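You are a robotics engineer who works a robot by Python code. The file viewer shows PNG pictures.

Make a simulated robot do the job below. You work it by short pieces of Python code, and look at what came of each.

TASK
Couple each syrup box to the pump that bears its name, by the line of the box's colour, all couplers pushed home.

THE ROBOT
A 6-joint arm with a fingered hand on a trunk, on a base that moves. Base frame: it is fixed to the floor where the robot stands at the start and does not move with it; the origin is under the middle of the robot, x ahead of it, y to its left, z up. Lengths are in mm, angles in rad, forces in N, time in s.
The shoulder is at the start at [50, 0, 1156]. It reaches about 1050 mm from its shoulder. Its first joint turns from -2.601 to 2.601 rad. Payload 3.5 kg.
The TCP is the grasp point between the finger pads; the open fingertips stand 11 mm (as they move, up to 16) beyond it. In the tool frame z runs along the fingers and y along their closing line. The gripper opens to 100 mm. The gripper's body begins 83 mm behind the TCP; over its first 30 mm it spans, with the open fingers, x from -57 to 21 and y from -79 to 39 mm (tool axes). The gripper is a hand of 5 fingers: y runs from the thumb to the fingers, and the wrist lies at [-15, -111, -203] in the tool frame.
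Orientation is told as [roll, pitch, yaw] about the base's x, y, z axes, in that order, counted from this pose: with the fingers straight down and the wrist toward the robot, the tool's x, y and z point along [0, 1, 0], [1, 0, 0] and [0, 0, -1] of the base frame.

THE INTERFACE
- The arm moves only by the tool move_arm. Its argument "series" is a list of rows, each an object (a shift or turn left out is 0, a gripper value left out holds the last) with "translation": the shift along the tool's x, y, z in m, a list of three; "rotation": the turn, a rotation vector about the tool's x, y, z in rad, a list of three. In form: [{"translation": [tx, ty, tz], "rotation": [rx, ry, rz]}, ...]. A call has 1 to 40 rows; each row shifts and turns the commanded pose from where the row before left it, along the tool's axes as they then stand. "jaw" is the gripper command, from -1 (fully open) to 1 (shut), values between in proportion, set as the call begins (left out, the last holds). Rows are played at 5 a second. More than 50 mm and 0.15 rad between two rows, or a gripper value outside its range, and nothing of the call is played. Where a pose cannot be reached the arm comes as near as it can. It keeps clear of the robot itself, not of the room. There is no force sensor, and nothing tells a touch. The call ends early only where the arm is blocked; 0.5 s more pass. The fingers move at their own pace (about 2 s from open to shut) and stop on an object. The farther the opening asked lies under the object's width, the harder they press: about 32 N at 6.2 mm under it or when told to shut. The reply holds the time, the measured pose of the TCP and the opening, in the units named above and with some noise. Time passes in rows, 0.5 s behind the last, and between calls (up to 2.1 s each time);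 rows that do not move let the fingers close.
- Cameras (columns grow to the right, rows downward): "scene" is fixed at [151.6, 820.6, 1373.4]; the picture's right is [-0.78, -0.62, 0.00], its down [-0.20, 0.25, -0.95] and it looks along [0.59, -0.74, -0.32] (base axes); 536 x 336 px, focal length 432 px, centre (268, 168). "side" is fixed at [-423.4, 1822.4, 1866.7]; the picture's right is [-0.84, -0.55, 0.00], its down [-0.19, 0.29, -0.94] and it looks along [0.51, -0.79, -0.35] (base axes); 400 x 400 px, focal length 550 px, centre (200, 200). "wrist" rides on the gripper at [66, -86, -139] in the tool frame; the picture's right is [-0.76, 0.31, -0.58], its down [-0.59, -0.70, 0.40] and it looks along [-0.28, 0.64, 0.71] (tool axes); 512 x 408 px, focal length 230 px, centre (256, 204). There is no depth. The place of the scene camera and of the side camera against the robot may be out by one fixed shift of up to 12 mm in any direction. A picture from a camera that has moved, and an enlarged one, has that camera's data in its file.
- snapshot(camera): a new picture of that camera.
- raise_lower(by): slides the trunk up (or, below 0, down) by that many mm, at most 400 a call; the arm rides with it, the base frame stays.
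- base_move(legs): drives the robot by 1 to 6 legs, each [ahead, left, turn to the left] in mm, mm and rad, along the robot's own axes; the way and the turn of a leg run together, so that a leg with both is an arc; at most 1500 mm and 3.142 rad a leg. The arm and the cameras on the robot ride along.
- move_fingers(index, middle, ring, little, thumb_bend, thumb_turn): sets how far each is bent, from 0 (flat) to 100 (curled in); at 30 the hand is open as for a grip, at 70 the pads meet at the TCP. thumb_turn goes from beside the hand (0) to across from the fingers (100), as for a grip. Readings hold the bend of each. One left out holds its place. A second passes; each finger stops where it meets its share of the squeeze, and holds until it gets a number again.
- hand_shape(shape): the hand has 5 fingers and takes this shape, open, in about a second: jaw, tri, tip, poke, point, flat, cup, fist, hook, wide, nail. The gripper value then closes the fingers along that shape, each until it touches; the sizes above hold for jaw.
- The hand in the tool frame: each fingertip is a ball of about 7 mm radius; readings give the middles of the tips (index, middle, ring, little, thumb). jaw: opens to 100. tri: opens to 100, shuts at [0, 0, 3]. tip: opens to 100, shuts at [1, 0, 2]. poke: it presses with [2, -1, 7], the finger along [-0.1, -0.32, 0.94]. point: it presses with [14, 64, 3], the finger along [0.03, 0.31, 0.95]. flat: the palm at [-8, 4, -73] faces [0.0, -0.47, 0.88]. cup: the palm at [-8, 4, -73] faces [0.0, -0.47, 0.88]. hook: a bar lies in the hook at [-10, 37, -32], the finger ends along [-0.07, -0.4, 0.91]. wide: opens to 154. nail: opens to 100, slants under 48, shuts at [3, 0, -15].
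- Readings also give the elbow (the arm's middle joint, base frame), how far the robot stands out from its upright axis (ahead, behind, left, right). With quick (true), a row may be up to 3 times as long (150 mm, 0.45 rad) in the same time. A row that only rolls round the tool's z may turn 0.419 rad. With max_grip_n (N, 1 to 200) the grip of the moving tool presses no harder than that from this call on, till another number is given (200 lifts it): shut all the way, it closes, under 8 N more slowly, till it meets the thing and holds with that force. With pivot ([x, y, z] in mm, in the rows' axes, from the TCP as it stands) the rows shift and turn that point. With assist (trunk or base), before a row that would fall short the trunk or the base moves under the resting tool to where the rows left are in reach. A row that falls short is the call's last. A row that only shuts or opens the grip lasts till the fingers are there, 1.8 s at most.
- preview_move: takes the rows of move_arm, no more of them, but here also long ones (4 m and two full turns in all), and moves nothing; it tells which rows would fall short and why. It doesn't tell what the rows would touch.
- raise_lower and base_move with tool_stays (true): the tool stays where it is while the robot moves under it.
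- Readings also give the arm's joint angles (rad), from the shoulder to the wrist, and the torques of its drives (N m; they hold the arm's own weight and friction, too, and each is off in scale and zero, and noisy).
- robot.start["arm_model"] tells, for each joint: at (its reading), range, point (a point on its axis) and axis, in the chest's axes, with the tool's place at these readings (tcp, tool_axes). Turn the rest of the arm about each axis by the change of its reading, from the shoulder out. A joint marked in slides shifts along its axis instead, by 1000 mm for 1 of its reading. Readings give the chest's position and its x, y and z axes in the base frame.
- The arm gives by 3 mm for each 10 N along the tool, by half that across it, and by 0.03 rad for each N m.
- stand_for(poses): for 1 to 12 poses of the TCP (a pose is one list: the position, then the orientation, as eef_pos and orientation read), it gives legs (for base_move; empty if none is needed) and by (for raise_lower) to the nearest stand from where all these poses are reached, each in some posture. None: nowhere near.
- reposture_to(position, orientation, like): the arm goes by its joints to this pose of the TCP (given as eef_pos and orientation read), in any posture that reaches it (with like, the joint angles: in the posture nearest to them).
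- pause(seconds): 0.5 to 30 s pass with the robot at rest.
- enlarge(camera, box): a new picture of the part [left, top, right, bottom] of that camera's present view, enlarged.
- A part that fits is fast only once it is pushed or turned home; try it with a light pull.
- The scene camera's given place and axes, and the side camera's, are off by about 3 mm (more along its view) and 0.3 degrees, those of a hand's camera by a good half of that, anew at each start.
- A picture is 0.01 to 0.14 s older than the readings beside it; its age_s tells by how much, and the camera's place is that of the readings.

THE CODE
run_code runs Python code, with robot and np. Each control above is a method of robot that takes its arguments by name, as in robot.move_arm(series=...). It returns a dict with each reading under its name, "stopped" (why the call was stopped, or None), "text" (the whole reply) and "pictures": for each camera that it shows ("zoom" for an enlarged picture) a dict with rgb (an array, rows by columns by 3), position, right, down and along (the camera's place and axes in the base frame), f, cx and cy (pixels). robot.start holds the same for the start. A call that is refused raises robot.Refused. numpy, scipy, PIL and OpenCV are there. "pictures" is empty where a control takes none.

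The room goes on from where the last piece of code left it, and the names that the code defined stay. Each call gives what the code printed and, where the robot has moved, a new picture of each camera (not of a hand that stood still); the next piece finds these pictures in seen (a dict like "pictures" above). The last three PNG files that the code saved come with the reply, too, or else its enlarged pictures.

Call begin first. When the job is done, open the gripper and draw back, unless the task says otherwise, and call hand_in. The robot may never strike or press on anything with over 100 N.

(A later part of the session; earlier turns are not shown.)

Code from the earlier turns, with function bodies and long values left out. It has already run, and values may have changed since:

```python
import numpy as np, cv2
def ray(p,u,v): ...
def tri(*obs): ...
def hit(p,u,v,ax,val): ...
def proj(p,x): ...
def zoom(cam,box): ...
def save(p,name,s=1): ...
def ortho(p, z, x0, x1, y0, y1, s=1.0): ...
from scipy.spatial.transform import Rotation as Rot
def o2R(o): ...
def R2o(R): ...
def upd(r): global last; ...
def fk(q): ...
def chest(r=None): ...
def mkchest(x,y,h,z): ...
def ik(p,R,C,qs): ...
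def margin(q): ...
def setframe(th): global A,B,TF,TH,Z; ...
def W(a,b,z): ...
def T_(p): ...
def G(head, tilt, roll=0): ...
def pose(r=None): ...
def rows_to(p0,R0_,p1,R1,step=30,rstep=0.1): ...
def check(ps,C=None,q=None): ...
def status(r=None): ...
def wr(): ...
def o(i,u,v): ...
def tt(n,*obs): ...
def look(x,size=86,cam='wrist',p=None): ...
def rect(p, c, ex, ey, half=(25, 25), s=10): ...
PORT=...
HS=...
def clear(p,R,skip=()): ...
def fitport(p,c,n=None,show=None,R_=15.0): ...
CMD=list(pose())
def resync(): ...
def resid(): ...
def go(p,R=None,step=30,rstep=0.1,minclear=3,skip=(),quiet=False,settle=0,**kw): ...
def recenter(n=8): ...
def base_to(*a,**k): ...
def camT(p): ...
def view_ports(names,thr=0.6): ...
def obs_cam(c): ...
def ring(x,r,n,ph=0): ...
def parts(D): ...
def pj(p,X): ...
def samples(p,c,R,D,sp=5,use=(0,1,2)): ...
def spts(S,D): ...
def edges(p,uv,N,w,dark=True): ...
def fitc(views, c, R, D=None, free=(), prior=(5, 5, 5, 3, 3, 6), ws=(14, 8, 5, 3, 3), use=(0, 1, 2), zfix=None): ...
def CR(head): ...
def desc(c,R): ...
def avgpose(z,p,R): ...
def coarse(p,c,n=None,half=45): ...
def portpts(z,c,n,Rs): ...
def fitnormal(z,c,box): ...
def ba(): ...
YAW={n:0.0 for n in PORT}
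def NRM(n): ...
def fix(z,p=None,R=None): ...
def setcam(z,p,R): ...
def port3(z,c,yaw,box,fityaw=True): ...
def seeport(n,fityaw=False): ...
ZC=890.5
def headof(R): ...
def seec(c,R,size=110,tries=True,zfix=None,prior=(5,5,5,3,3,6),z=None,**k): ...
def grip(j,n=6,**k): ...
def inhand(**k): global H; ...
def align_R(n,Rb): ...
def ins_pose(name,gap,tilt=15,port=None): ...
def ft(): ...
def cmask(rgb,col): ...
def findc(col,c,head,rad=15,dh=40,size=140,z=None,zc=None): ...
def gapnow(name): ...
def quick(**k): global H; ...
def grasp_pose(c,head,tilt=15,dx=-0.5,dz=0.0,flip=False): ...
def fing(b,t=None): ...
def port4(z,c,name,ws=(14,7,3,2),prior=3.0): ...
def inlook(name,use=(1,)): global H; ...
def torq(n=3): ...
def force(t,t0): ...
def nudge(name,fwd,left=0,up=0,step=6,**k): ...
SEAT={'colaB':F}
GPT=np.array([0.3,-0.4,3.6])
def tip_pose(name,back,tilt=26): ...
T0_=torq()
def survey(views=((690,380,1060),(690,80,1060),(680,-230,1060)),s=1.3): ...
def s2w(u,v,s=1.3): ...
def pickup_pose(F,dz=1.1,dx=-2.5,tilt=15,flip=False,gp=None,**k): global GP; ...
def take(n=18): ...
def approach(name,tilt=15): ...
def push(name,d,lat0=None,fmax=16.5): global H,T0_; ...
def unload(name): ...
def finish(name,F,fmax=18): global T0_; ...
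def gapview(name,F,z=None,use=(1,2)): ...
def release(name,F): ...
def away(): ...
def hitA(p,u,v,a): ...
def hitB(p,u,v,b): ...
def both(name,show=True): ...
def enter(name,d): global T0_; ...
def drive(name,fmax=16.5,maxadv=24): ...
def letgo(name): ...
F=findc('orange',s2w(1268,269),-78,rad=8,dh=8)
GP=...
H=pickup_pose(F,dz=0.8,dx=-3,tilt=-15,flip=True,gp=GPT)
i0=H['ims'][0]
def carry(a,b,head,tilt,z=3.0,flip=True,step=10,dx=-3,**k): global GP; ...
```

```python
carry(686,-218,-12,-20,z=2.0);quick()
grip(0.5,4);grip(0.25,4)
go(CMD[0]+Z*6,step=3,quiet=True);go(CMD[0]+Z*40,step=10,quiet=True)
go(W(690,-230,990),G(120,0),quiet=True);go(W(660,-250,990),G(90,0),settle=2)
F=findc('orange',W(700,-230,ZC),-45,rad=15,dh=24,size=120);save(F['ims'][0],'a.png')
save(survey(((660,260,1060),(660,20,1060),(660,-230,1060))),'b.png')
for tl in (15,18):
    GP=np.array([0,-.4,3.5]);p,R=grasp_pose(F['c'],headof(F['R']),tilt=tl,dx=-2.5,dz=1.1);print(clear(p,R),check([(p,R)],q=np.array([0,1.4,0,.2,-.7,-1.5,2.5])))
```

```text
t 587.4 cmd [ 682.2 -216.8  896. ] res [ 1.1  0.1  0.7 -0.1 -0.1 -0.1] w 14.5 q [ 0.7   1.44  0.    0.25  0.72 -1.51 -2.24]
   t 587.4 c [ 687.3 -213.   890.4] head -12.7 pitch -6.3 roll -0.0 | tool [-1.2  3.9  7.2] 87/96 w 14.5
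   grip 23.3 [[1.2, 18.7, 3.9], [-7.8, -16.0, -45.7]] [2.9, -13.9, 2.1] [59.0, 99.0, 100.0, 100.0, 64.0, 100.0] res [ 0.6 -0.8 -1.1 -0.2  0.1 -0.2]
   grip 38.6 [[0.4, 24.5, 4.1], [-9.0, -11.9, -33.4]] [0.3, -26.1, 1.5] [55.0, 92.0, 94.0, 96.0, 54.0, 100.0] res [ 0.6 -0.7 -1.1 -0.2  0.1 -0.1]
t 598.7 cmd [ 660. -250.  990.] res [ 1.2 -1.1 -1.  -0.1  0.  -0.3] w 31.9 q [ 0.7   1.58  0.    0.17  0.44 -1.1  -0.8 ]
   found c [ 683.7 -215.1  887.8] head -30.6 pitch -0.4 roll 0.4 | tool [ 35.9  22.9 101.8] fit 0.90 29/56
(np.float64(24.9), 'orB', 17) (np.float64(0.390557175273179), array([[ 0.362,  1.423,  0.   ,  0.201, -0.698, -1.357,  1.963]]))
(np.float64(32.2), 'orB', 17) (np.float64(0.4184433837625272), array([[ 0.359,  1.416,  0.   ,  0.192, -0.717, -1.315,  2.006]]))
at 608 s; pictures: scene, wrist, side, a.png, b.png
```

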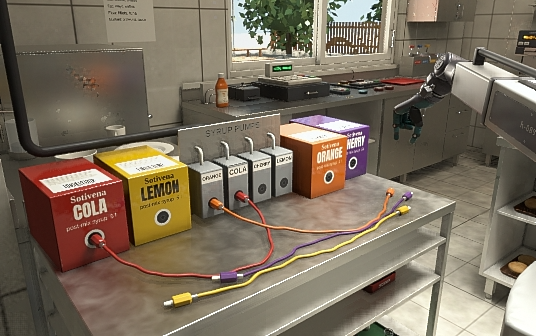

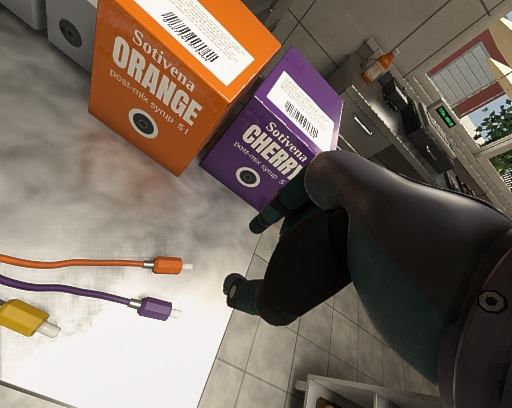

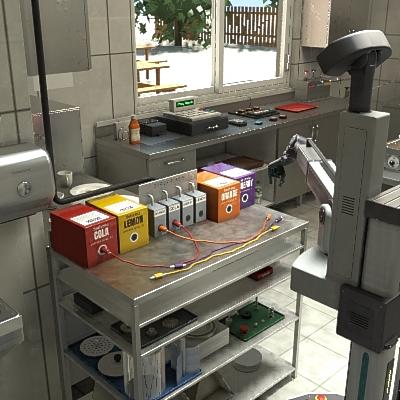

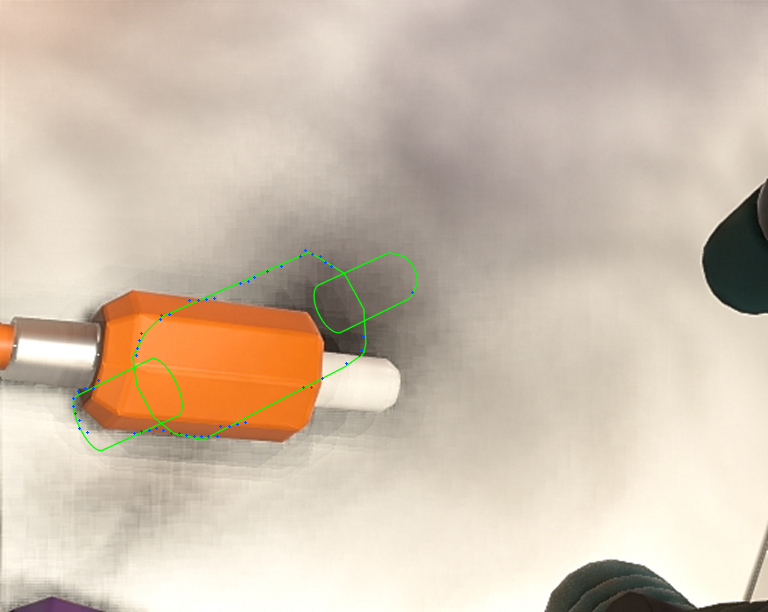

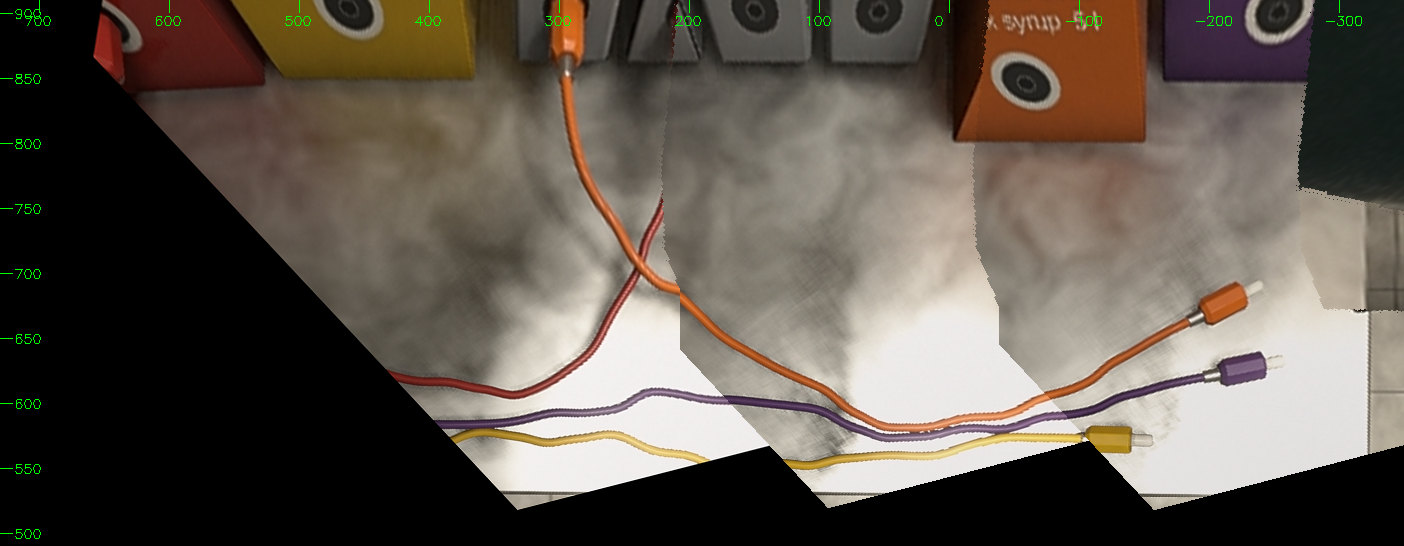

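```python
upd(robot.hand_shape(shape='tri'));grip(0.35,2)
go(W(660,-250,970),G(90,0),settle=2)
F=findc('orange',s2w(1223,303),-62,rad=10,dh=16,size=120);save(F['ims'][0],'b.png')
GP=np.array([0,-.4,3.5]);p,R=grasp_pose(F['c'],headof(F['R']),dx=-2.5,dz=1.1);cl=clear(p,R);ck=check([(p,R)],q=np.array([0,1.4,0,.2,-.7,-1.5,2.5]));print(cl,ck)
assert cl[0]>6 and ck[0]>0.05 and F['n']>0.8*F['N']
go(W(660,-215,970),G(20,15));go(W(670,-210,950),G(headof(F['R']),15))
H=pickup_pose(F);save(H['ims'][0],'a.png');ft()
```

```text
grip 32.6 [[7.7, 22.6, 4.3], [-9.1, 23.1, 3.9]] [0.1, -23.4, 1.7] [58.0, 58.0, 93.0, 96.0, 57.0, 100.0] res [-1.  -0.6 -0.2 -0.1  0.  -0.3]
t 612.9 cmd [ 660. -250.  970.] res [-0.4 -1.  -0.1  0.   0.  -0.2] w 33.0 q [ 0.7   1.55  0.    0.17  0.45 -1.08 -0.82]
   found c [ 674.5 -209.6  890.5] head -62.9 pitch 0.5 roll 0.2 | tool [41.6 15.4 79.3] fit 0.24 118/127
(np.float64(16.0), 'orB', 16) (np.float64(0.21221869534127086), array([[ 0.349,  1.439,  0.   ,  0.261, -0.629, -1.727,  2.402]]))
t 615.8 cmd [ 660. -215.  970.] res [ 0.8 -1.2  0.2  0.  -0.3 -0.1] w 33.0 q [ 0.52  1.53  0.    0.11 -0.3  -0.9   0.91]
t 619.2 cmd [ 670. -210.  950.] res [ 1.4 -1.8 -0.7 -0.  -0.1 -0.3] w 33.0 q [ 0.36  1.51  0.    0.26 -0.64 -1.78  2.36]
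   cpl c [ 673.3 -208.7  890.2] head -62.5 pitch 0.1 roll 0.3 | tool [-5.2  0.5 22.7] fit 0.41 86/99
   off [-1.9  1.9 -0.8]
t 622.6 cmd [ 670.7 -204.9  898. ] res [ 1.5 -1.7  0.   0.1 -0.3 -0.1] w 33.0 q [ 0.35  1.44  0.    0.26 -0.63 -1.73  2.4 ]
   cpl c [ 673.7 -209.   890.2] head -63.0 pitch 0.1 roll 0.5 | tool [ 1.6 -0.4  8.4] fit 0.39 121/135
   correction [ 0.2 -0.3 -3.2]
t 623.5 cmd [ 670.9 -205.2  894.8] res [ 1.2 -1.1 -0.2  0.  -0.2 -0.1] w 33.0 q [ 0.35  1.44  0.    0.26 -0.63 -1.73  2.4 ]
   cpl c [ 673.7 -209.   890. ] head -62.9 pitch 0.2 roll 0.4 | tool [ 2.1 -0.   5.4] fit 0.27 114/132
   want [ 2.1 -0.4  5.2]
      tips [8.1, 22.9, 3.6] [-8.2, 22.9, 3.1] [-0.1, -24.0, 1.8] [58.0, 58.0, 93.0, 96.0, 57.0, 100.0] 33.0
at 624 s; pictures: scene, wrist, side, b.png, a.png
```

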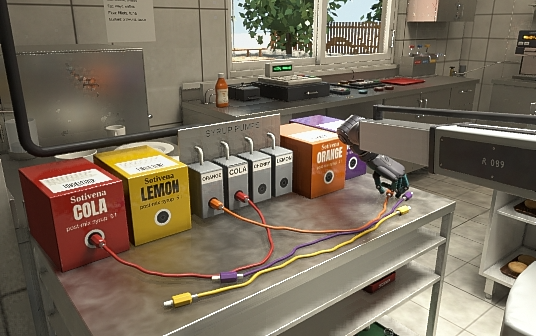

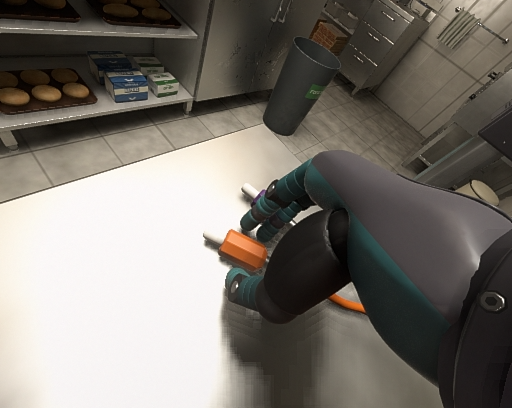

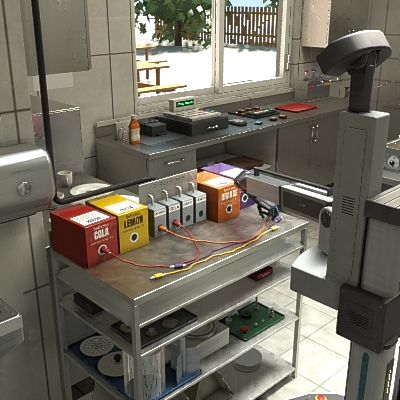

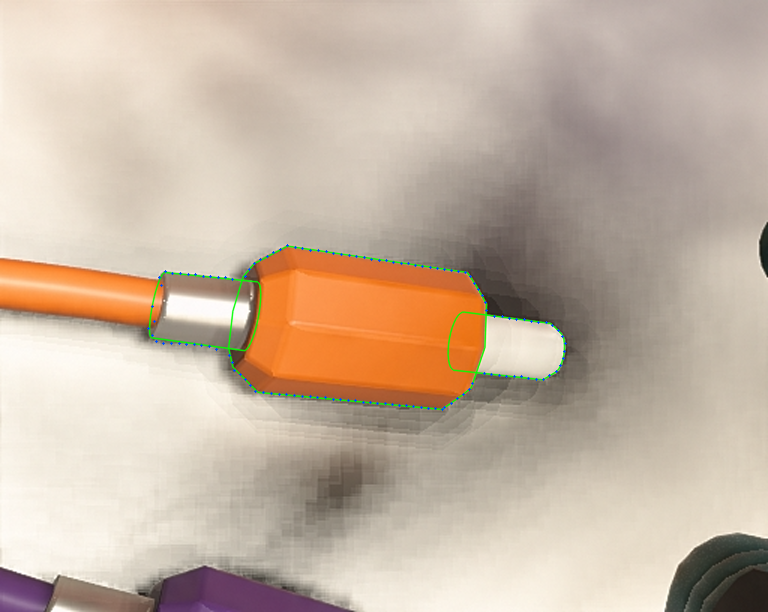

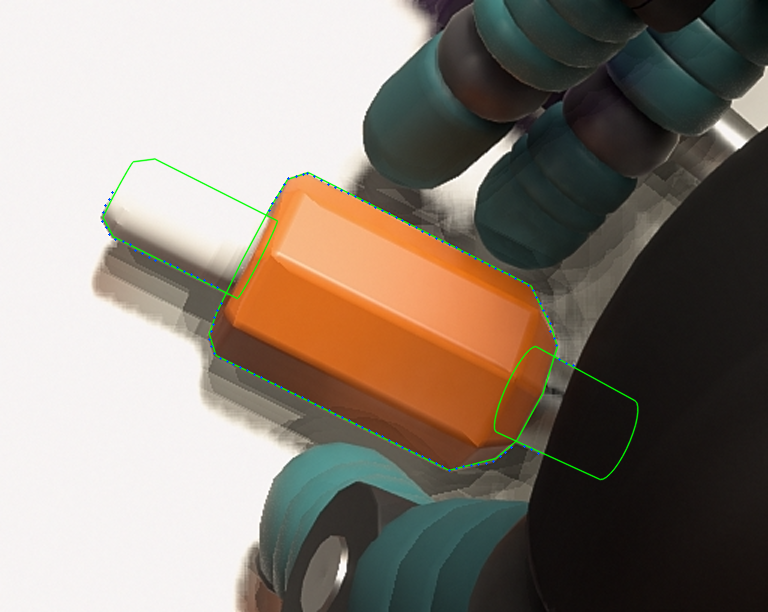

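```python
def approach(name,tilt=15,g0=24):
    p,R=ins_pose(name,g0+2,tilt);go(p,R,step=10,settle=2);quick()
    p,R=ins_pose(name,g0,tilt);go(p,R,step=10,settle=2)
    c,d,g_=both(name)
    for gp in (11,3):
        if abs(d[1])>5 or abs(d[2])>5 or g_<0.6: raise Exception('look')
        nudge(name,d[0]-gp,d[1],d[2],step=4);c,d,g_=both(name)
    for i in range(2):
        if max(abs(d[1]),abs(d[2]))<0.9: break
        nudge(name,0,d[1]*.6,d[2]*.8,step=4);c,d,g_=both(name)
    return d
take()
go(CMD[0]+Z*12,step=6,settle=1);quick()
go(W(712,-195,932),G(-45,15),step=10,settle=1);quick()
go(W(742,-135,939),G(-20,15),step=10,settle=1);quick();ft()
d=approach('orB',g0=18)
```

```text
grip 16.2 [[8.4, 15.2, 4.9], [-9.2, 15.2, 3.1]] [-0.1, -15.7, 1.9] [64.0, 64.0, 99.0, 100.0, 63.0, 100.0] res [ 1.1 -1.1 -0.2  0.  -0.2 -0.1]
      tips [8.4, 15.2, 4.9] [-9.2, 15.2, 3.1] [-0.1, -15.7, 1.9] [64.0, 64.0, 100.0, 100.0, 63.0, 100.0] 16.1
   t 626.6 c [ 673.9 -209.1  891. ] head -64.5 pitch -1.9 roll 3.8 | tool [ 2.5 -0.2  4.6] 100/114 w 16.1
t 627.3 cmd [ 670.9 -205.2  906.8] res [ 2.8 -0.9 -1.8  0.1 -0.3 -0.1] w 16.1 q [ 0.35  1.45  0.    0.26 -0.63 -1.74  2.4 ]
   t 627.3 c [ 674.8 -208.2  902.4] head -65.1 pitch -2.0 roll 4.9 | tool [ 2.7 -0.4  4.2] 101/113 w 16.1
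t 628.8 cmd [ 712. -195.  932.] res [ 1.6 -0.7  0.7 -0.1 -0.2  0.2] w 16.1 q [ 0.31  1.49  0.    0.25 -0.68 -1.6   2.15]
   t 628.8 c [ 715.8 -197.6  928.9] head -47.2 pitch -1.5 roll 4.8 | tool [ 2.7 -0.4  4.3] 102/114 w 16.1
t 631.3 cmd [ 742. -135.  939.] res [-0.9 -1.8 -0.1  0.1 -0.3 -0.5] w 16.1 q [ 0.24  1.49  0.    0.21 -0.68 -1.37  1.88]
   t 631.3 c [ 744.6 -137.5  935.5] head -22.7 pitch -1.3 roll 4.8 | tool [ 2.7 -0.3  4.3] 103/115 w 16.1
      tips [8.4, 15.2, 4.9] [-9.0, 13.9, 3.0] [-0.1, -15.7, 1.9] [64.0, 64.0, 100.0, 100.0, 63.0, 100.0] 16.1
t 633.0 cmd [743.8 -77.  938.7] res [-0.3 -1.5 -0.7 -0.1 -0.2 -0.2] w 16.1 q [ 0.2   1.48  0.    0.15 -0.63 -1.13  1.61]
   t 633.0 c [747.5 -78.2 935.3] head 0.2 pitch -0.1 roll 4.5 | tool [ 2.7 -0.3  4.4] 106/118 w 16.1
t 633.7 cmd [745.8 -77.  938.8] res [ 0.9 -1.2 -0.9 -0.1  0.1  0.1] w 16.1 q [ 0.2   1.48  0.    0.16 -0.63 -1.13  1.61]
   t 633.7 c [749.8 -78.  935.4] head -0.2 pitch 0.1 roll 4.6 | tool [ 2.7 -0.3  4.3] 109/124 w 16.1
   port [800.9 -75.9 936.5] good 0.90 | gap 18.5 left 2.20 up 1.08 | by readings 17.9 1.5 -0.1
   blended [18.56  1.98  0.66]
t 634.5 cmd [753.3 -75.  939.4] res [-0.4 -2.3 -0.1 -0.2  0.1  0.1] w 16.1 q [ 0.19  1.48  0.    0.16 -0.64 -1.13  1.61]
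   t 634.5 c [756.8 -76.4 936.4] head -0.2 pitch 0.2 roll 4.7 | tool [ 2.8 -0.4  4.2] 112/125 w 16.1
   port [800.8 -76.7 936.2] good 0.96 | gap 11.3 left -0.16 up -0.28 | by readings 10.8 -0.0 -1.1
   blended [11.34 -0.28 -0.5 ]
t 635.5 cmd [761.7 -75.3 938.9] res [ 1.8 -0.8 -1.3 -0.2  0.1  0.1] w 16.1 q [ 0.19  1.48  0.    0.17 -0.64 -1.13  1.62]
   t 635.5 c [766.6 -75.3 934.5] head -0.4 pitch 0.1 roll 4.7 | tool [ 2.8 -0.3  4.4] 114/130 w 16.1
   port [801.6 -75.5 935.6] good 0.85 | gap 2.3 left -0.02 up 1.02 | by readings 1.0 -1.0 0.8
   blended [ 2.28 -0.13  0.82]
at 635 s; pictures: scene, wrist, side, a.png
```

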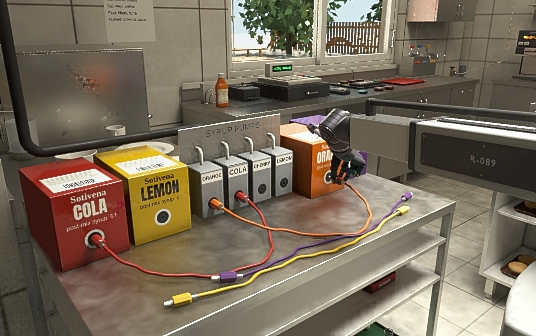

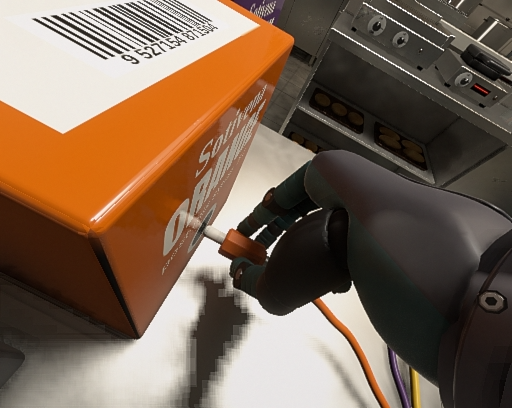

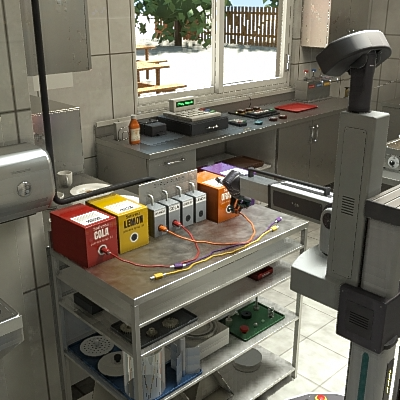

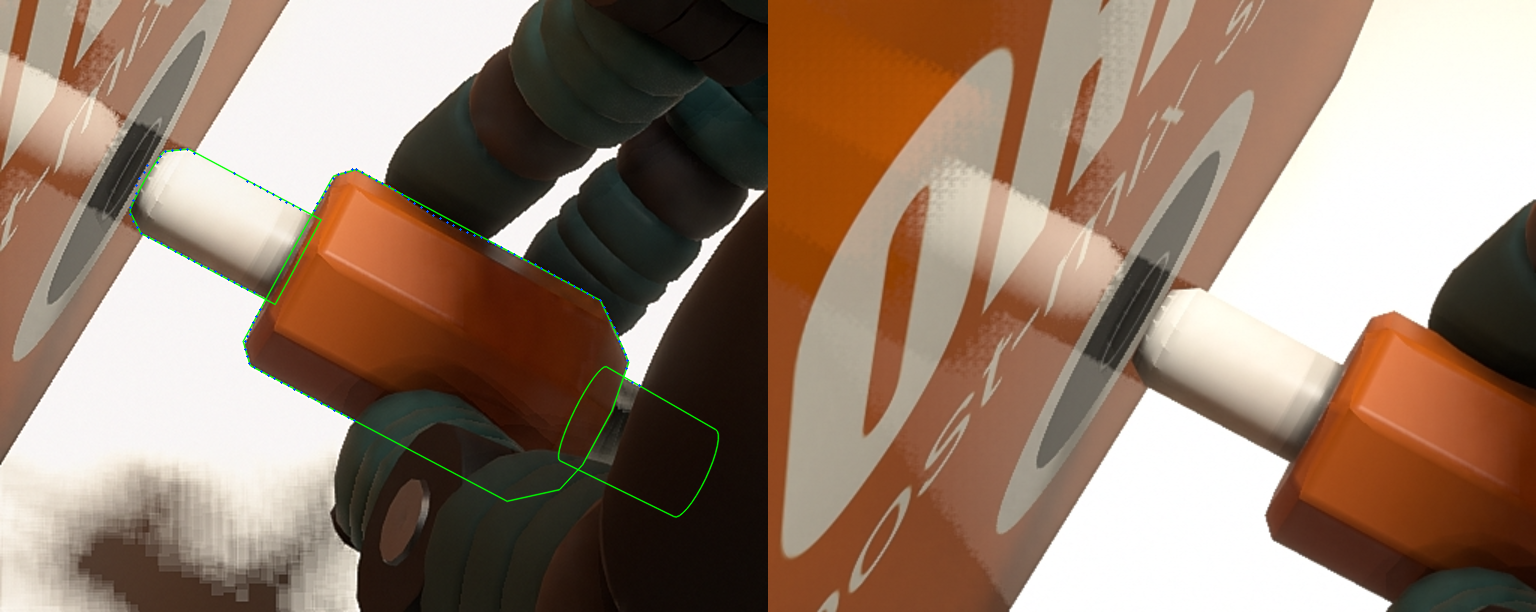

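```python
PORT['orB']=W(800.9,-76.4,935.6)
f,depth=enter('orB',d*[1,1,0.7])
if depth>2.3 and f[0]<4.5: drive('orB',fmax=17,maxadv=24)
```

```text
t 637.2 c [770.9 -76.3 935.4] head 0.2 pitch -0.1 roll 4.5 | tool [ 2.5 -0.3  4.5] 70/81 | shoulder gap 13.0 left -0.1 up 0.2 tq [-0.66, 16.3, 0.83, 0.58, -0.2, 0.42, 0.1]
   F [1.5 0.4 1.1] depth 2.7 slip [-0.3  0.   0.2]
   adv 3 F [3.9 0.9 0.8]
   t 638.7 c [772.8 -75.8 935.6] head 0.1 pitch -0.2 roll 4.5 | tool [ 2.1 -0.4  4.4] 67/81 | shoulder gap 11.1 left -0.6 up -0.0 tq [-1.93, 16.2, 1.78, 2.93, -0.1, 0.96, 0.16]
   adv 6 F [3.5 1.5 1.4]
   t 639.9 c [776.8 -75.6 934.9] head -0.2 pitch 0.1 roll 4.8 | tool [ 2.2 -0.2  4.5] 66/81 | shoulder gap 7.1 left -0.8 up 0.7 tq [-2.38, 17.02, 0.7, 2.26, 0.06, 0.88, 0.16]
   adv 9 F [6.4 0.8 0.6]
   t 641.1 c [777.6 -76.5 935.1] head 0.4 pitch -0.5 roll 4.8 | tool [ 1.7 -0.4  4.2] 68/81 | shoulder gap 6.3 left 0.1 up 0.5 tq [-2.14, 17.17, 0.97, 4.85, 0.05, 1.44, 0.22]
   adv 12 F [11.4  1.3  1.1]
   t 642.3 c [780.  -76.4 935.9] head 1.2 pitch -1.1 roll 5.5 | tool [ 0.9 -0.7  3.9] 67/81 | shoulder gap 3.9 left -0.0 up -0.3 tq [-4.04, 18.7, 0.71, 10.27, 0.14, 2.44, 0.35]
   adv 14 F [12.8  2.3  0.5]
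   t 643.3 c [780.3 -76.3 935.7] head 0.6 pitch -1.0 roll 4.9 | tool [ 0.9 -0.6  3.9] 68/80 | shoulder gap 3.6 left -0.1 up -0.1 tq [-5.46, 18.19, 0.92, 11.13, 0.43, 2.85, 0.34]
   adv 16 F [9.7 2.7 1. ]
   t 644.3 c [783.2 -76.3 935.4] head -0.3 pitch -1.2 roll 4.7 | tool [ 0.6 -0.5  4. ] 62/79 | shoulder gap 0.7 left -0.1 up 0.2 tq [-4.63, 17.67, 0.75, 7.86, 0.41, 2.15, 0.25]
   adv 18 F [13.3  0.1 -0.1]
   t 645.3 c [784.6 -76.4 936.1] head 0.9 pitch -1.3 roll 5.2 | tool [ 0.2 -0.5  4.4] 54/72 | shoulder gap -0.7 left -0.0 up -0.5 tq [-4.22, 18.7, 1.14, 12.38, 0.25, 2.81, 0.39]
   adv 20 F [15.5  0.9 -0.6]
   t 646.3 c [785.  -76.2 935.1] head 0.3 pitch -2.8 roll 4.9 | tool [-0.  -0.3  4.8] 40/58 | shoulder gap -1.1 left -0.2 up 0.5 tq [-4.92, 18.8, 1.02, 14.23, 0.4, 3.17, 0.32]
   adv 22 F [17.3  1.3 -0.7]
   t 647.3 c [789.3 -79.3 935.1] head 1.8 pitch -3.2 roll 5.0 | tool [2.6 1.6 5.6] 12/20 | shoulder gap -5.4 left 2.9 up 0.5 tq [-5.57, 18.91, 0.22, 16.19, 0.54, 3.6, 0.42]
at 647 s; pictures: scene, wrist, side, a.png
```

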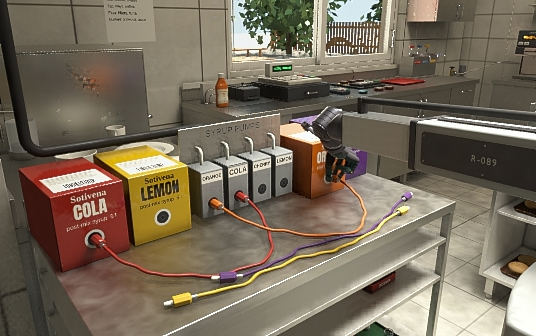

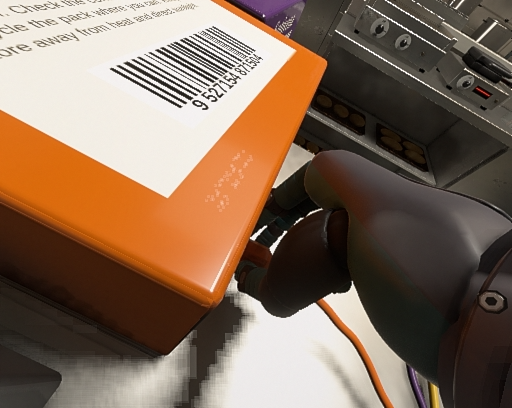

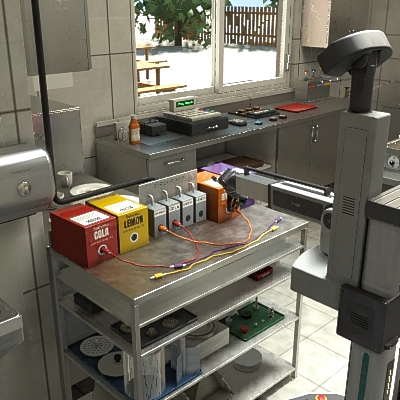

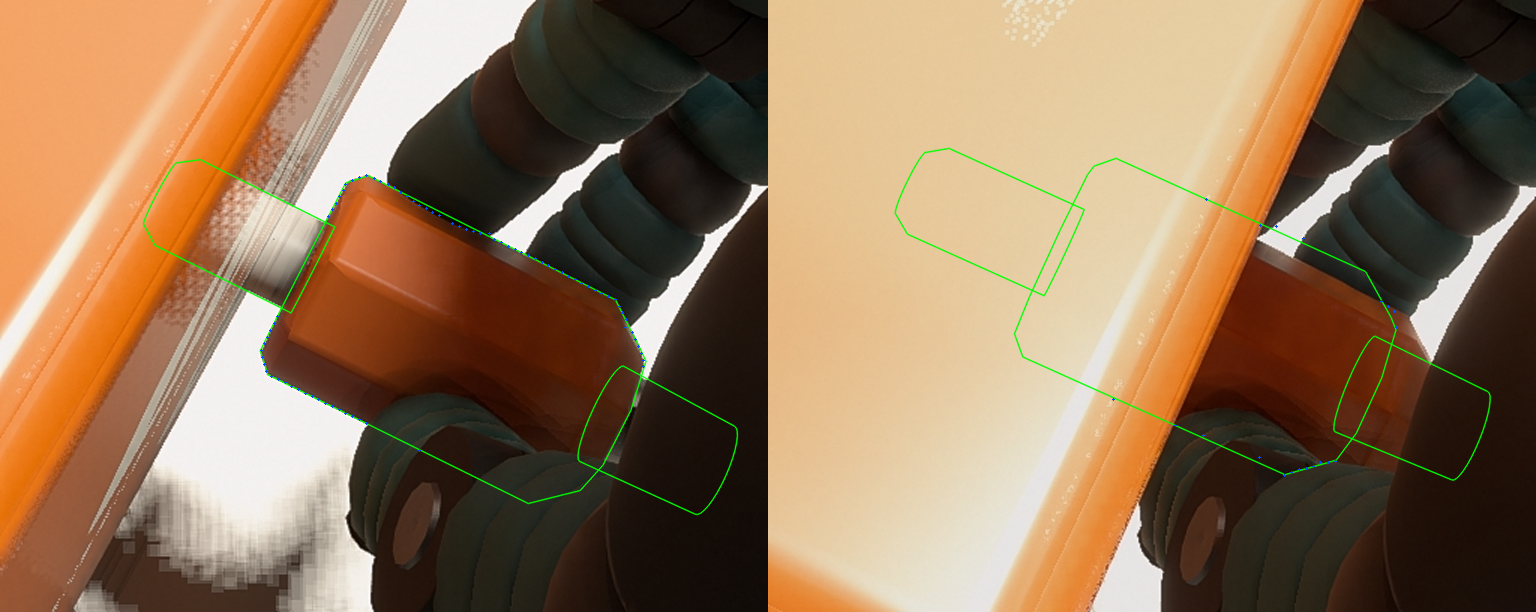

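```python
F=letgo('orB')
go(CMD[0]+Z*45-A*40,step=20,quiet=True);grip(0.3,3)
go(W(680,-100,1060),G(90,0));save(survey(((660,-230,1060),(660,20,1060),(660,260,1060),(660,460,1060))),'b.png')
```

```text
unloaded [ 1.7  3.5 -0.8]
   pull [-4.5  2.2  0.1]
      tips [6.7, 24.7, 4.0] [-10.0, 25.0, 3.5] [-2.9, -25.4, 2.6] [56.0, 56.0, 100.0, 100.0, 55.0, 100.0] 36.3
       c [782.8 -75.4 935.1] head -1.3 pitch 1.6 roll 5.8 tool [ 4.8 -2.8 34.5] 114/119 | GAP 0.19 (good 0.68; readings 1.1) port [800.  -76.2 935.2]
       c [782.8 -75.4 935. ] head -1.1 pitch 2.0 roll 5.9 tool [ 4.8 -2.7 34.5] 113/118 | GAP 0.21 (good 0.68; readings 1.1) port [800.  -76.2 935.2]
   grip 36.3 [[9.0, 24.6, 4.1], [-7.7, 25.8, 3.1]] [0.1, -25.1, 2.3] [56.0, 56.0, 94.0, 96.0, 55.0, 100.0] res [ 0.2 -2.8 -1.4 -0.1  0.1 -0.1]
t 662.8 cmd [ 680. -100. 1060.] res [0.2 0.5 0.3 0.1 0.1 0.1] w 36.3 q [ 0.48  1.7   0.    0.11  0.31 -1.13 -0.52]
at 672 s; pictures: scene, wrist, side, a.png, b.png
```

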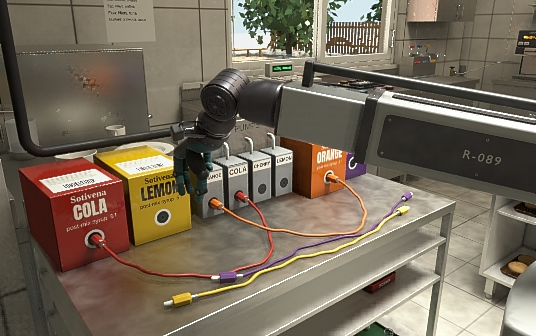

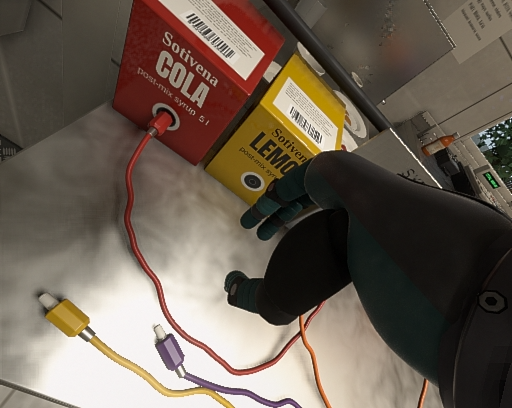

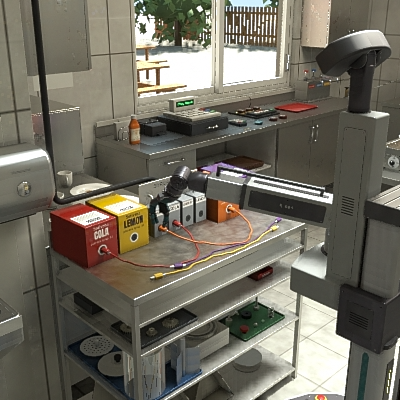

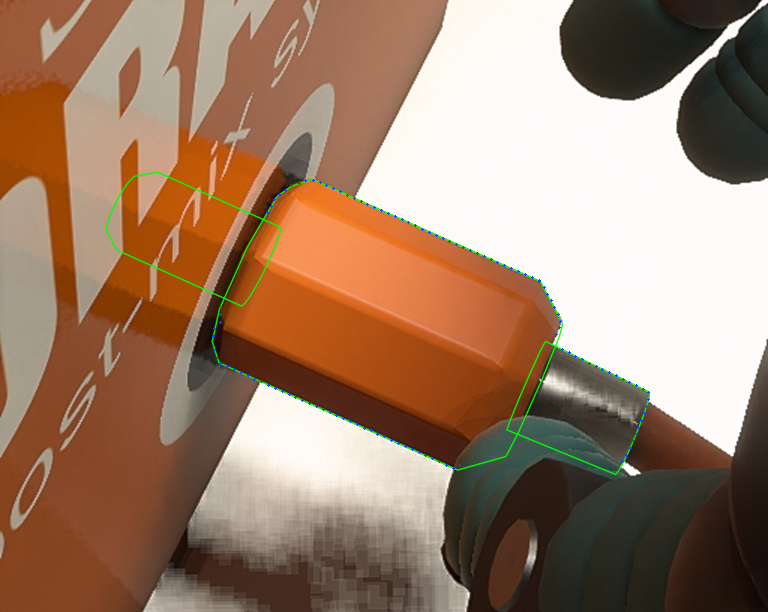

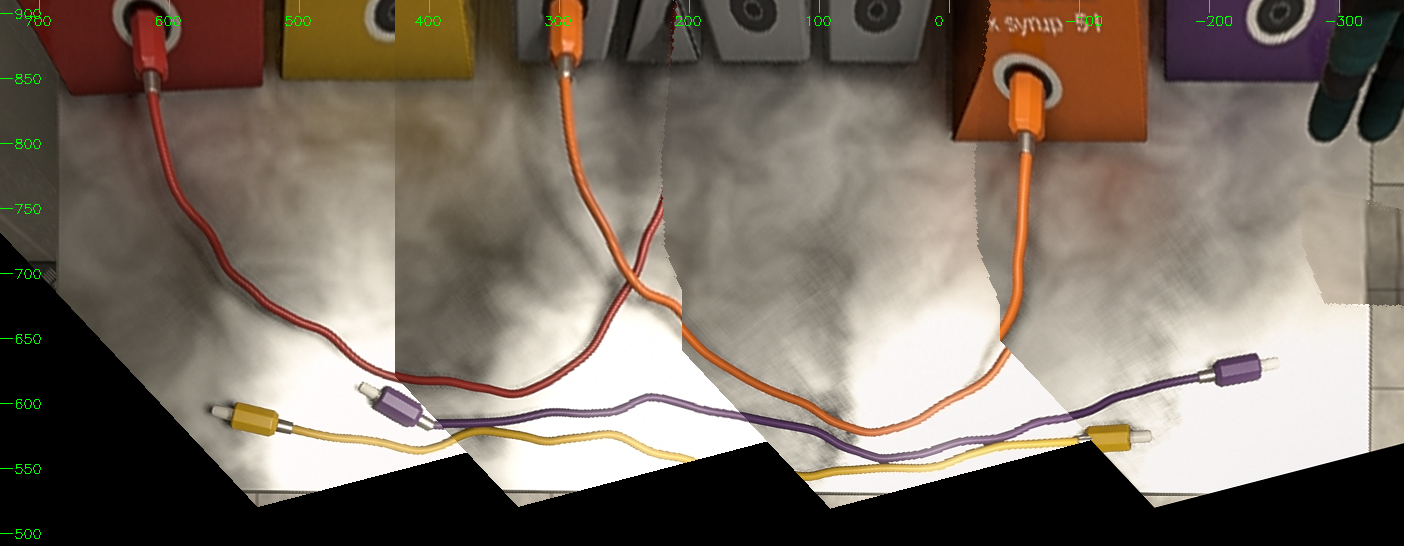

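```python
recenter(6)
go(W(660,-100,1040),G(90,0),quiet=True);go(W(630,-255,970),G(90,0),settle=2,jaw=0.36)
F=findc('purple',s2w(1238,370),-78,rad=10,dh=16,size=120);save(F['ims'][0],'b.png')
GP=np.array([0,-.4,3.5]);p,R=grasp_pose(F['c'],headof(F['R']),dx=-2.5,dz=1.1);cl=clear(p,R);ck=check([(p,R),(p+Z*45,R)],q=np.array([0,1.4,0,.2,-.7,-1.5,2.5]));print(cl,ck)
assert cl[0]>6 and ck[0]>0.04 and F['n']>0.8*F['N']
go(W(630,-225,960),G(10,15));go(W(622,-220,935),G(headof(F['R']),15))
H=pickup_pose(F);save(H['ims'][0],'a.png');ft()
```

```text
recentered [ 1.05 -1.05 -0.54  0.    0.02 -0.05]
t 678.3 cmd [ 630. -255.  970.] res [-0.7  1.2  1.3  0.2 -0.1 -0.1] w 33.3 q [ 0.74  1.55  0.    0.15  0.47 -1.09 -0.85]
   found c [ 623.9 -219.9  890.2] head -79.6 pitch 0.4 roll 0.2 | tool [34.1 -4.6 81.5] fit 0.26 116/131
(np.float64(34.4), 'orB', 16) (np.float64(0.0970066912764127), array([[ 0.403,  1.438,  0.   ,  0.255, -0.552, -1.858,  2.603],
       [ 0.403,  1.499,  0.   ,  0.25 , -0.563, -1.91 ,  2.569]]))
t 681.6 cmd [ 630. -225.  960.] res [-0.4  2.3  0.  -0.2 -0.3 -0.2] w 33.3 q [ 0.51  1.51  0.    0.09 -0.43 -0.94  1.13]
t 685.1 cmd [ 622. -220.  935.] res [-0.3  0.8 -0.1 -0.1 -0.1 -0. ] w 33.3 q [ 0.4   1.49  0.    0.25 -0.56 -1.9   2.57]
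   cpl c [ 623.7 -219.3  891. ] head -79.2 pitch 0.1 roll 0.1 | tool [-2.5 -0.1 23.4] fit 0.28 82/86
   off [-0.2 -0.3 -0.8]
t 688.1 cmd [ 622.6 -216.9  898. ] res [ 1.4  2.3  1.3 -0.1 -0.1 -0. ] w 33.3 q [ 0.4   1.44  0.    0.26 -0.55 -1.87  2.6 ]
   cpl c [ 623.8 -218.   890.5] head -79.3 pitch 0.0 roll 0.1 | tool [ 1.9 -0.   8.7] fit 0.27 98/101
   correction [-0.2 -0.7 -3.5]
t 689.0 cmd [ 622.4 -217.6  894.5] res [ 1.5  1.3  0.8 -0.1 -0.1 -0. ] w 33.3 q [ 0.4   1.44  0.    0.26 -0.55 -1.86  2.61]
   cpl c [ 623.6 -218.8  890.5] head -79.3 pitch 0.0 roll 0.1 | tool [ 2.2 -0.2  5.1] fit 0.25 96/101
   want [ 2.1 -0.4  5.2]
      tips [9.9, 23.0, 4.1] [-8.2, 22.4, 3.1] [0.0, -23.5, 2.0] [57.0, 58.0, 94.0, 96.0, 57.0, 100.0] 33.3
at 689 s; pictures: scene, wrist, side, b.png, a.png
```

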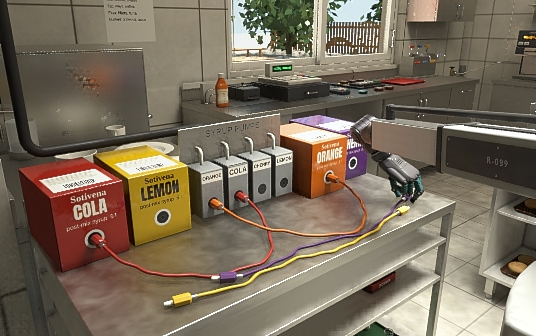

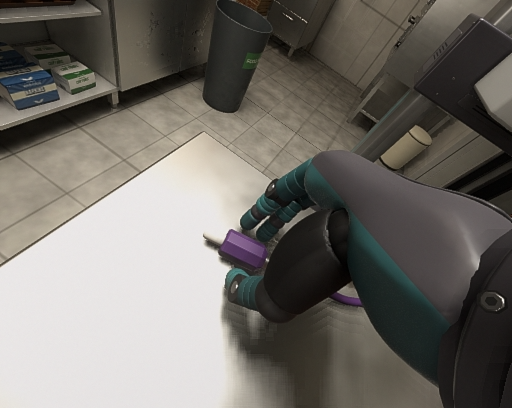

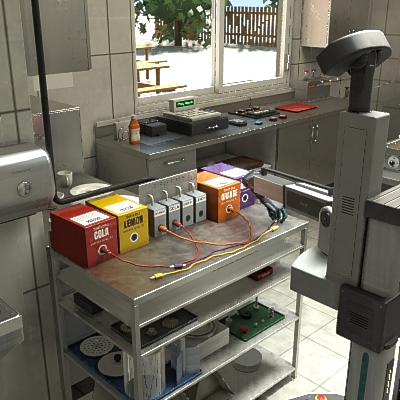

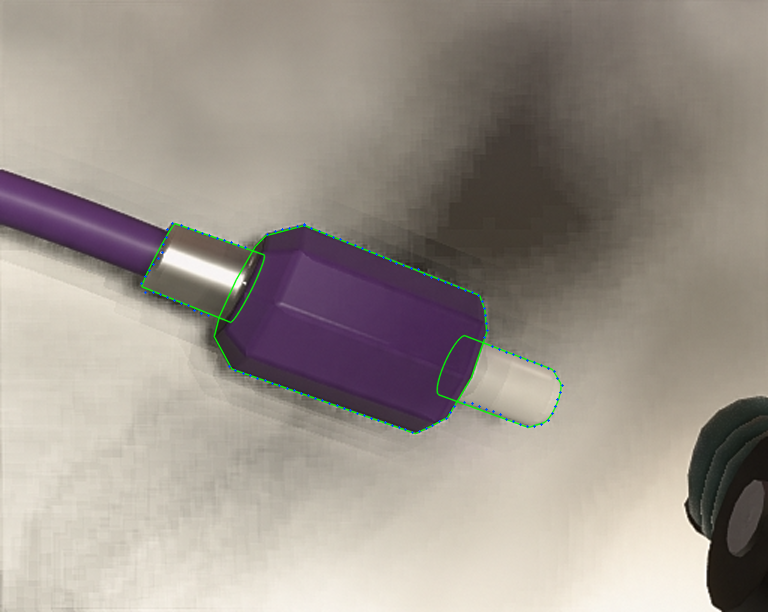

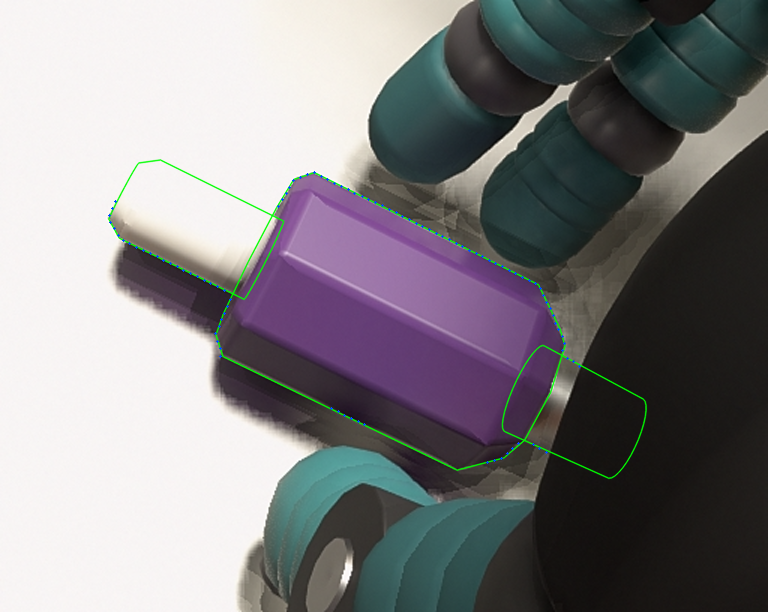

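```python
take()
go(CMD[0]+Z*12,step=6,settle=1);quick()
go(W(680,-250,930),G(-50,15),step=12,settle=1);quick()
go(W(745,-275,936),G(-25,15),step=12,settle=1);quick()
go(W(798,-285,938),G(-8,15),step=10,settle=1);quick();ft()
p,R=ins_pose('chB',-16);print(clear(p+A*3,R,skip=(0,1,2,3)),check([(p+A*8,R)]))
d=approach('chB',g0=22)
```

```text
grip 14.7 [[9.2, 13.6, 4.3], [-8.0, 15.5, 3.0]] [0.1, -14.3, 1.3] [64.0, 64.0, 98.0, 100.0, 64.0, 100.0] res [ 1.5  1.4  0.9 -0.1 -0.1 -0. ]
      tips [9.2, 13.6, 4.3] [-8.0, 15.5, 3.0] [0.1, -14.3, 1.3] [64.0, 64.0, 99.0, 100.0, 64.0, 100.0] 15.6
   t 692.1 c [ 624.2 -218.7  890.7] head -77.5 pitch -1.3 roll 1.0 | tool [ 2.3 -0.8  5.1] 73/88 w 15.6
t 692.8 cmd [ 622.4 -217.6  906.5] res [ 2.1  1.1 -1.  -0.  -0.1 -0. ] w 15.6 q [ 0.4   1.45  0.    0.26 -0.55 -1.87  2.6 ]
   t 692.8 c [ 624.8 -219.2  901.3] head -77.4 pitch -0.7 roll 4.1 | tool [ 2.3 -0.5  5.2] 78/92 w 15.6
t 694.4 cmd [ 680. -250.  930.] res [-0.   1.4  0.5  0.4  0.  -0. ] w 15.6 q [ 0.4   1.49  0.    0.25 -0.68 -1.6   2.15]
   t 694.4 c [ 682.6 -250.3  925.8] head -48.2 pitch -0.4 roll 5.6 | tool [ 2.5 -0.9  4.7] 79/89 w 15.6
t 696.1 cmd [ 745. -275.  936.] res [ 1.2 -0.3 -0.5 -0.2  0.1 -0.1] w 15.7 q [ 0.41  1.5   0.    0.27 -0.68 -1.32  1.8 ]
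   t 696.1 c [ 748.2 -276.1  931.5] head -24.5 pitch 1.0 roll 5.3 | tool [ 2.4 -1.   4.7] 82/91 w 15.7
t 698.2 cmd [ 798. -285.  938.] res [ 3.  -0.8  0.   0.  -0.2  0.1] w 15.8 q [ 0.43  1.5   0.    0.29 -0.61 -1.13  1.53]
   t 698.2 c [ 803.6 -285.   934. ] head -8.3 pitch 2.4 roll 5.8 | tool [ 2.6 -1.2  4.7] 76/95 w 15.8
      tips [9.2, 13.6, 4.3] [-8.3, 14.5, 2.7] [-0.1, -15.5, 2.5] [64.0, 64.0, 99.0, 100.0, 64.0, 100.0] 15.8
(np.float64(-0.9), 'orB', 14) (np.float64(0.09823830609026912), array([[ 0.375,  1.507,  0.   ,  0.299, -0.58 , -1.118,  1.422]]))
t 700.0 cmd [ 786.3 -240.5  939.3] res [ 2.3  0.7  0.7 -0.1 -0.   0.1] w 15.8 q [ 0.4   1.5   0.    0.26 -0.58 -1.1   1.4 ]
   t 700.0 c [ 791.2 -238.9  935. ] head 0.6 pitch -0.5 roll 5.2 | tool [ 2.4 -0.8  5.3] 90/95 w 15.8
t 700.7 cmd [ 788.2 -240.1  940. ] res [ 0.8 -0.2 -1.1  0.1 -0.2  0.1] w 15.8 q [ 0.4   1.5   0.    0.26 -0.58 -1.1   1.42]
   t 700.7 c [ 792.1 -239.4  934.8] head 0.2 pitch 0.3 roll 5.2 | tool [ 2.4 -0.8  5.3] 99/104 w 15.8
   port [ 846.8 -238.8  936.3] good 0.93 | gap 22.1 left 0.56 up 1.27 | by readings 21.8 0.0 0.4
   blended [22.12  0.38  0.94]
t 701.8 cmd [ 799.4 -239.7  941. ] res [ 1.3  1.4 -1.5  0.1 -0.2  0.1] w 15.8 q [ 0.39  1.5   0.    0.26 -0.58 -1.1   1.43]
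   t 701.8 c [ 803.2 -237.3  935.6] head -0.0 pitch 0.2 roll 5.1 | tool [ 2.4 -0.8  5.4] 91/95 w 15.8
   port [ 847.6 -237.8  936.1] good 0.91 | gap 11.7 left -0.48 up 0.45 | by readings 10.7 -1.9 -0.3
   blended [11.71 -0.72  0.02]
t 703.1 cmd [ 808.1 -240.4  941. ] res [ 0.7 -0.2 -0.4  0.1 -0.2  0.1] w 15.8 q [ 0.39  1.5   0.    0.27 -0.58 -1.1   1.43]
   t 703.1 c [ 811.8 -238.7  936.1] head -0.2 pitch 0.1 roll 5.0 | tool [ 2.4 -0.6  5.6] 87/94 w 15.8
   port [ 847.1 -236.8  938.6] good 0.90 | gap 2.6 left 2.02 up 2.44 | by readings 2.1 -0.5 -0.8
at 703 s; pictures: scene, wrist, side, a.png
```

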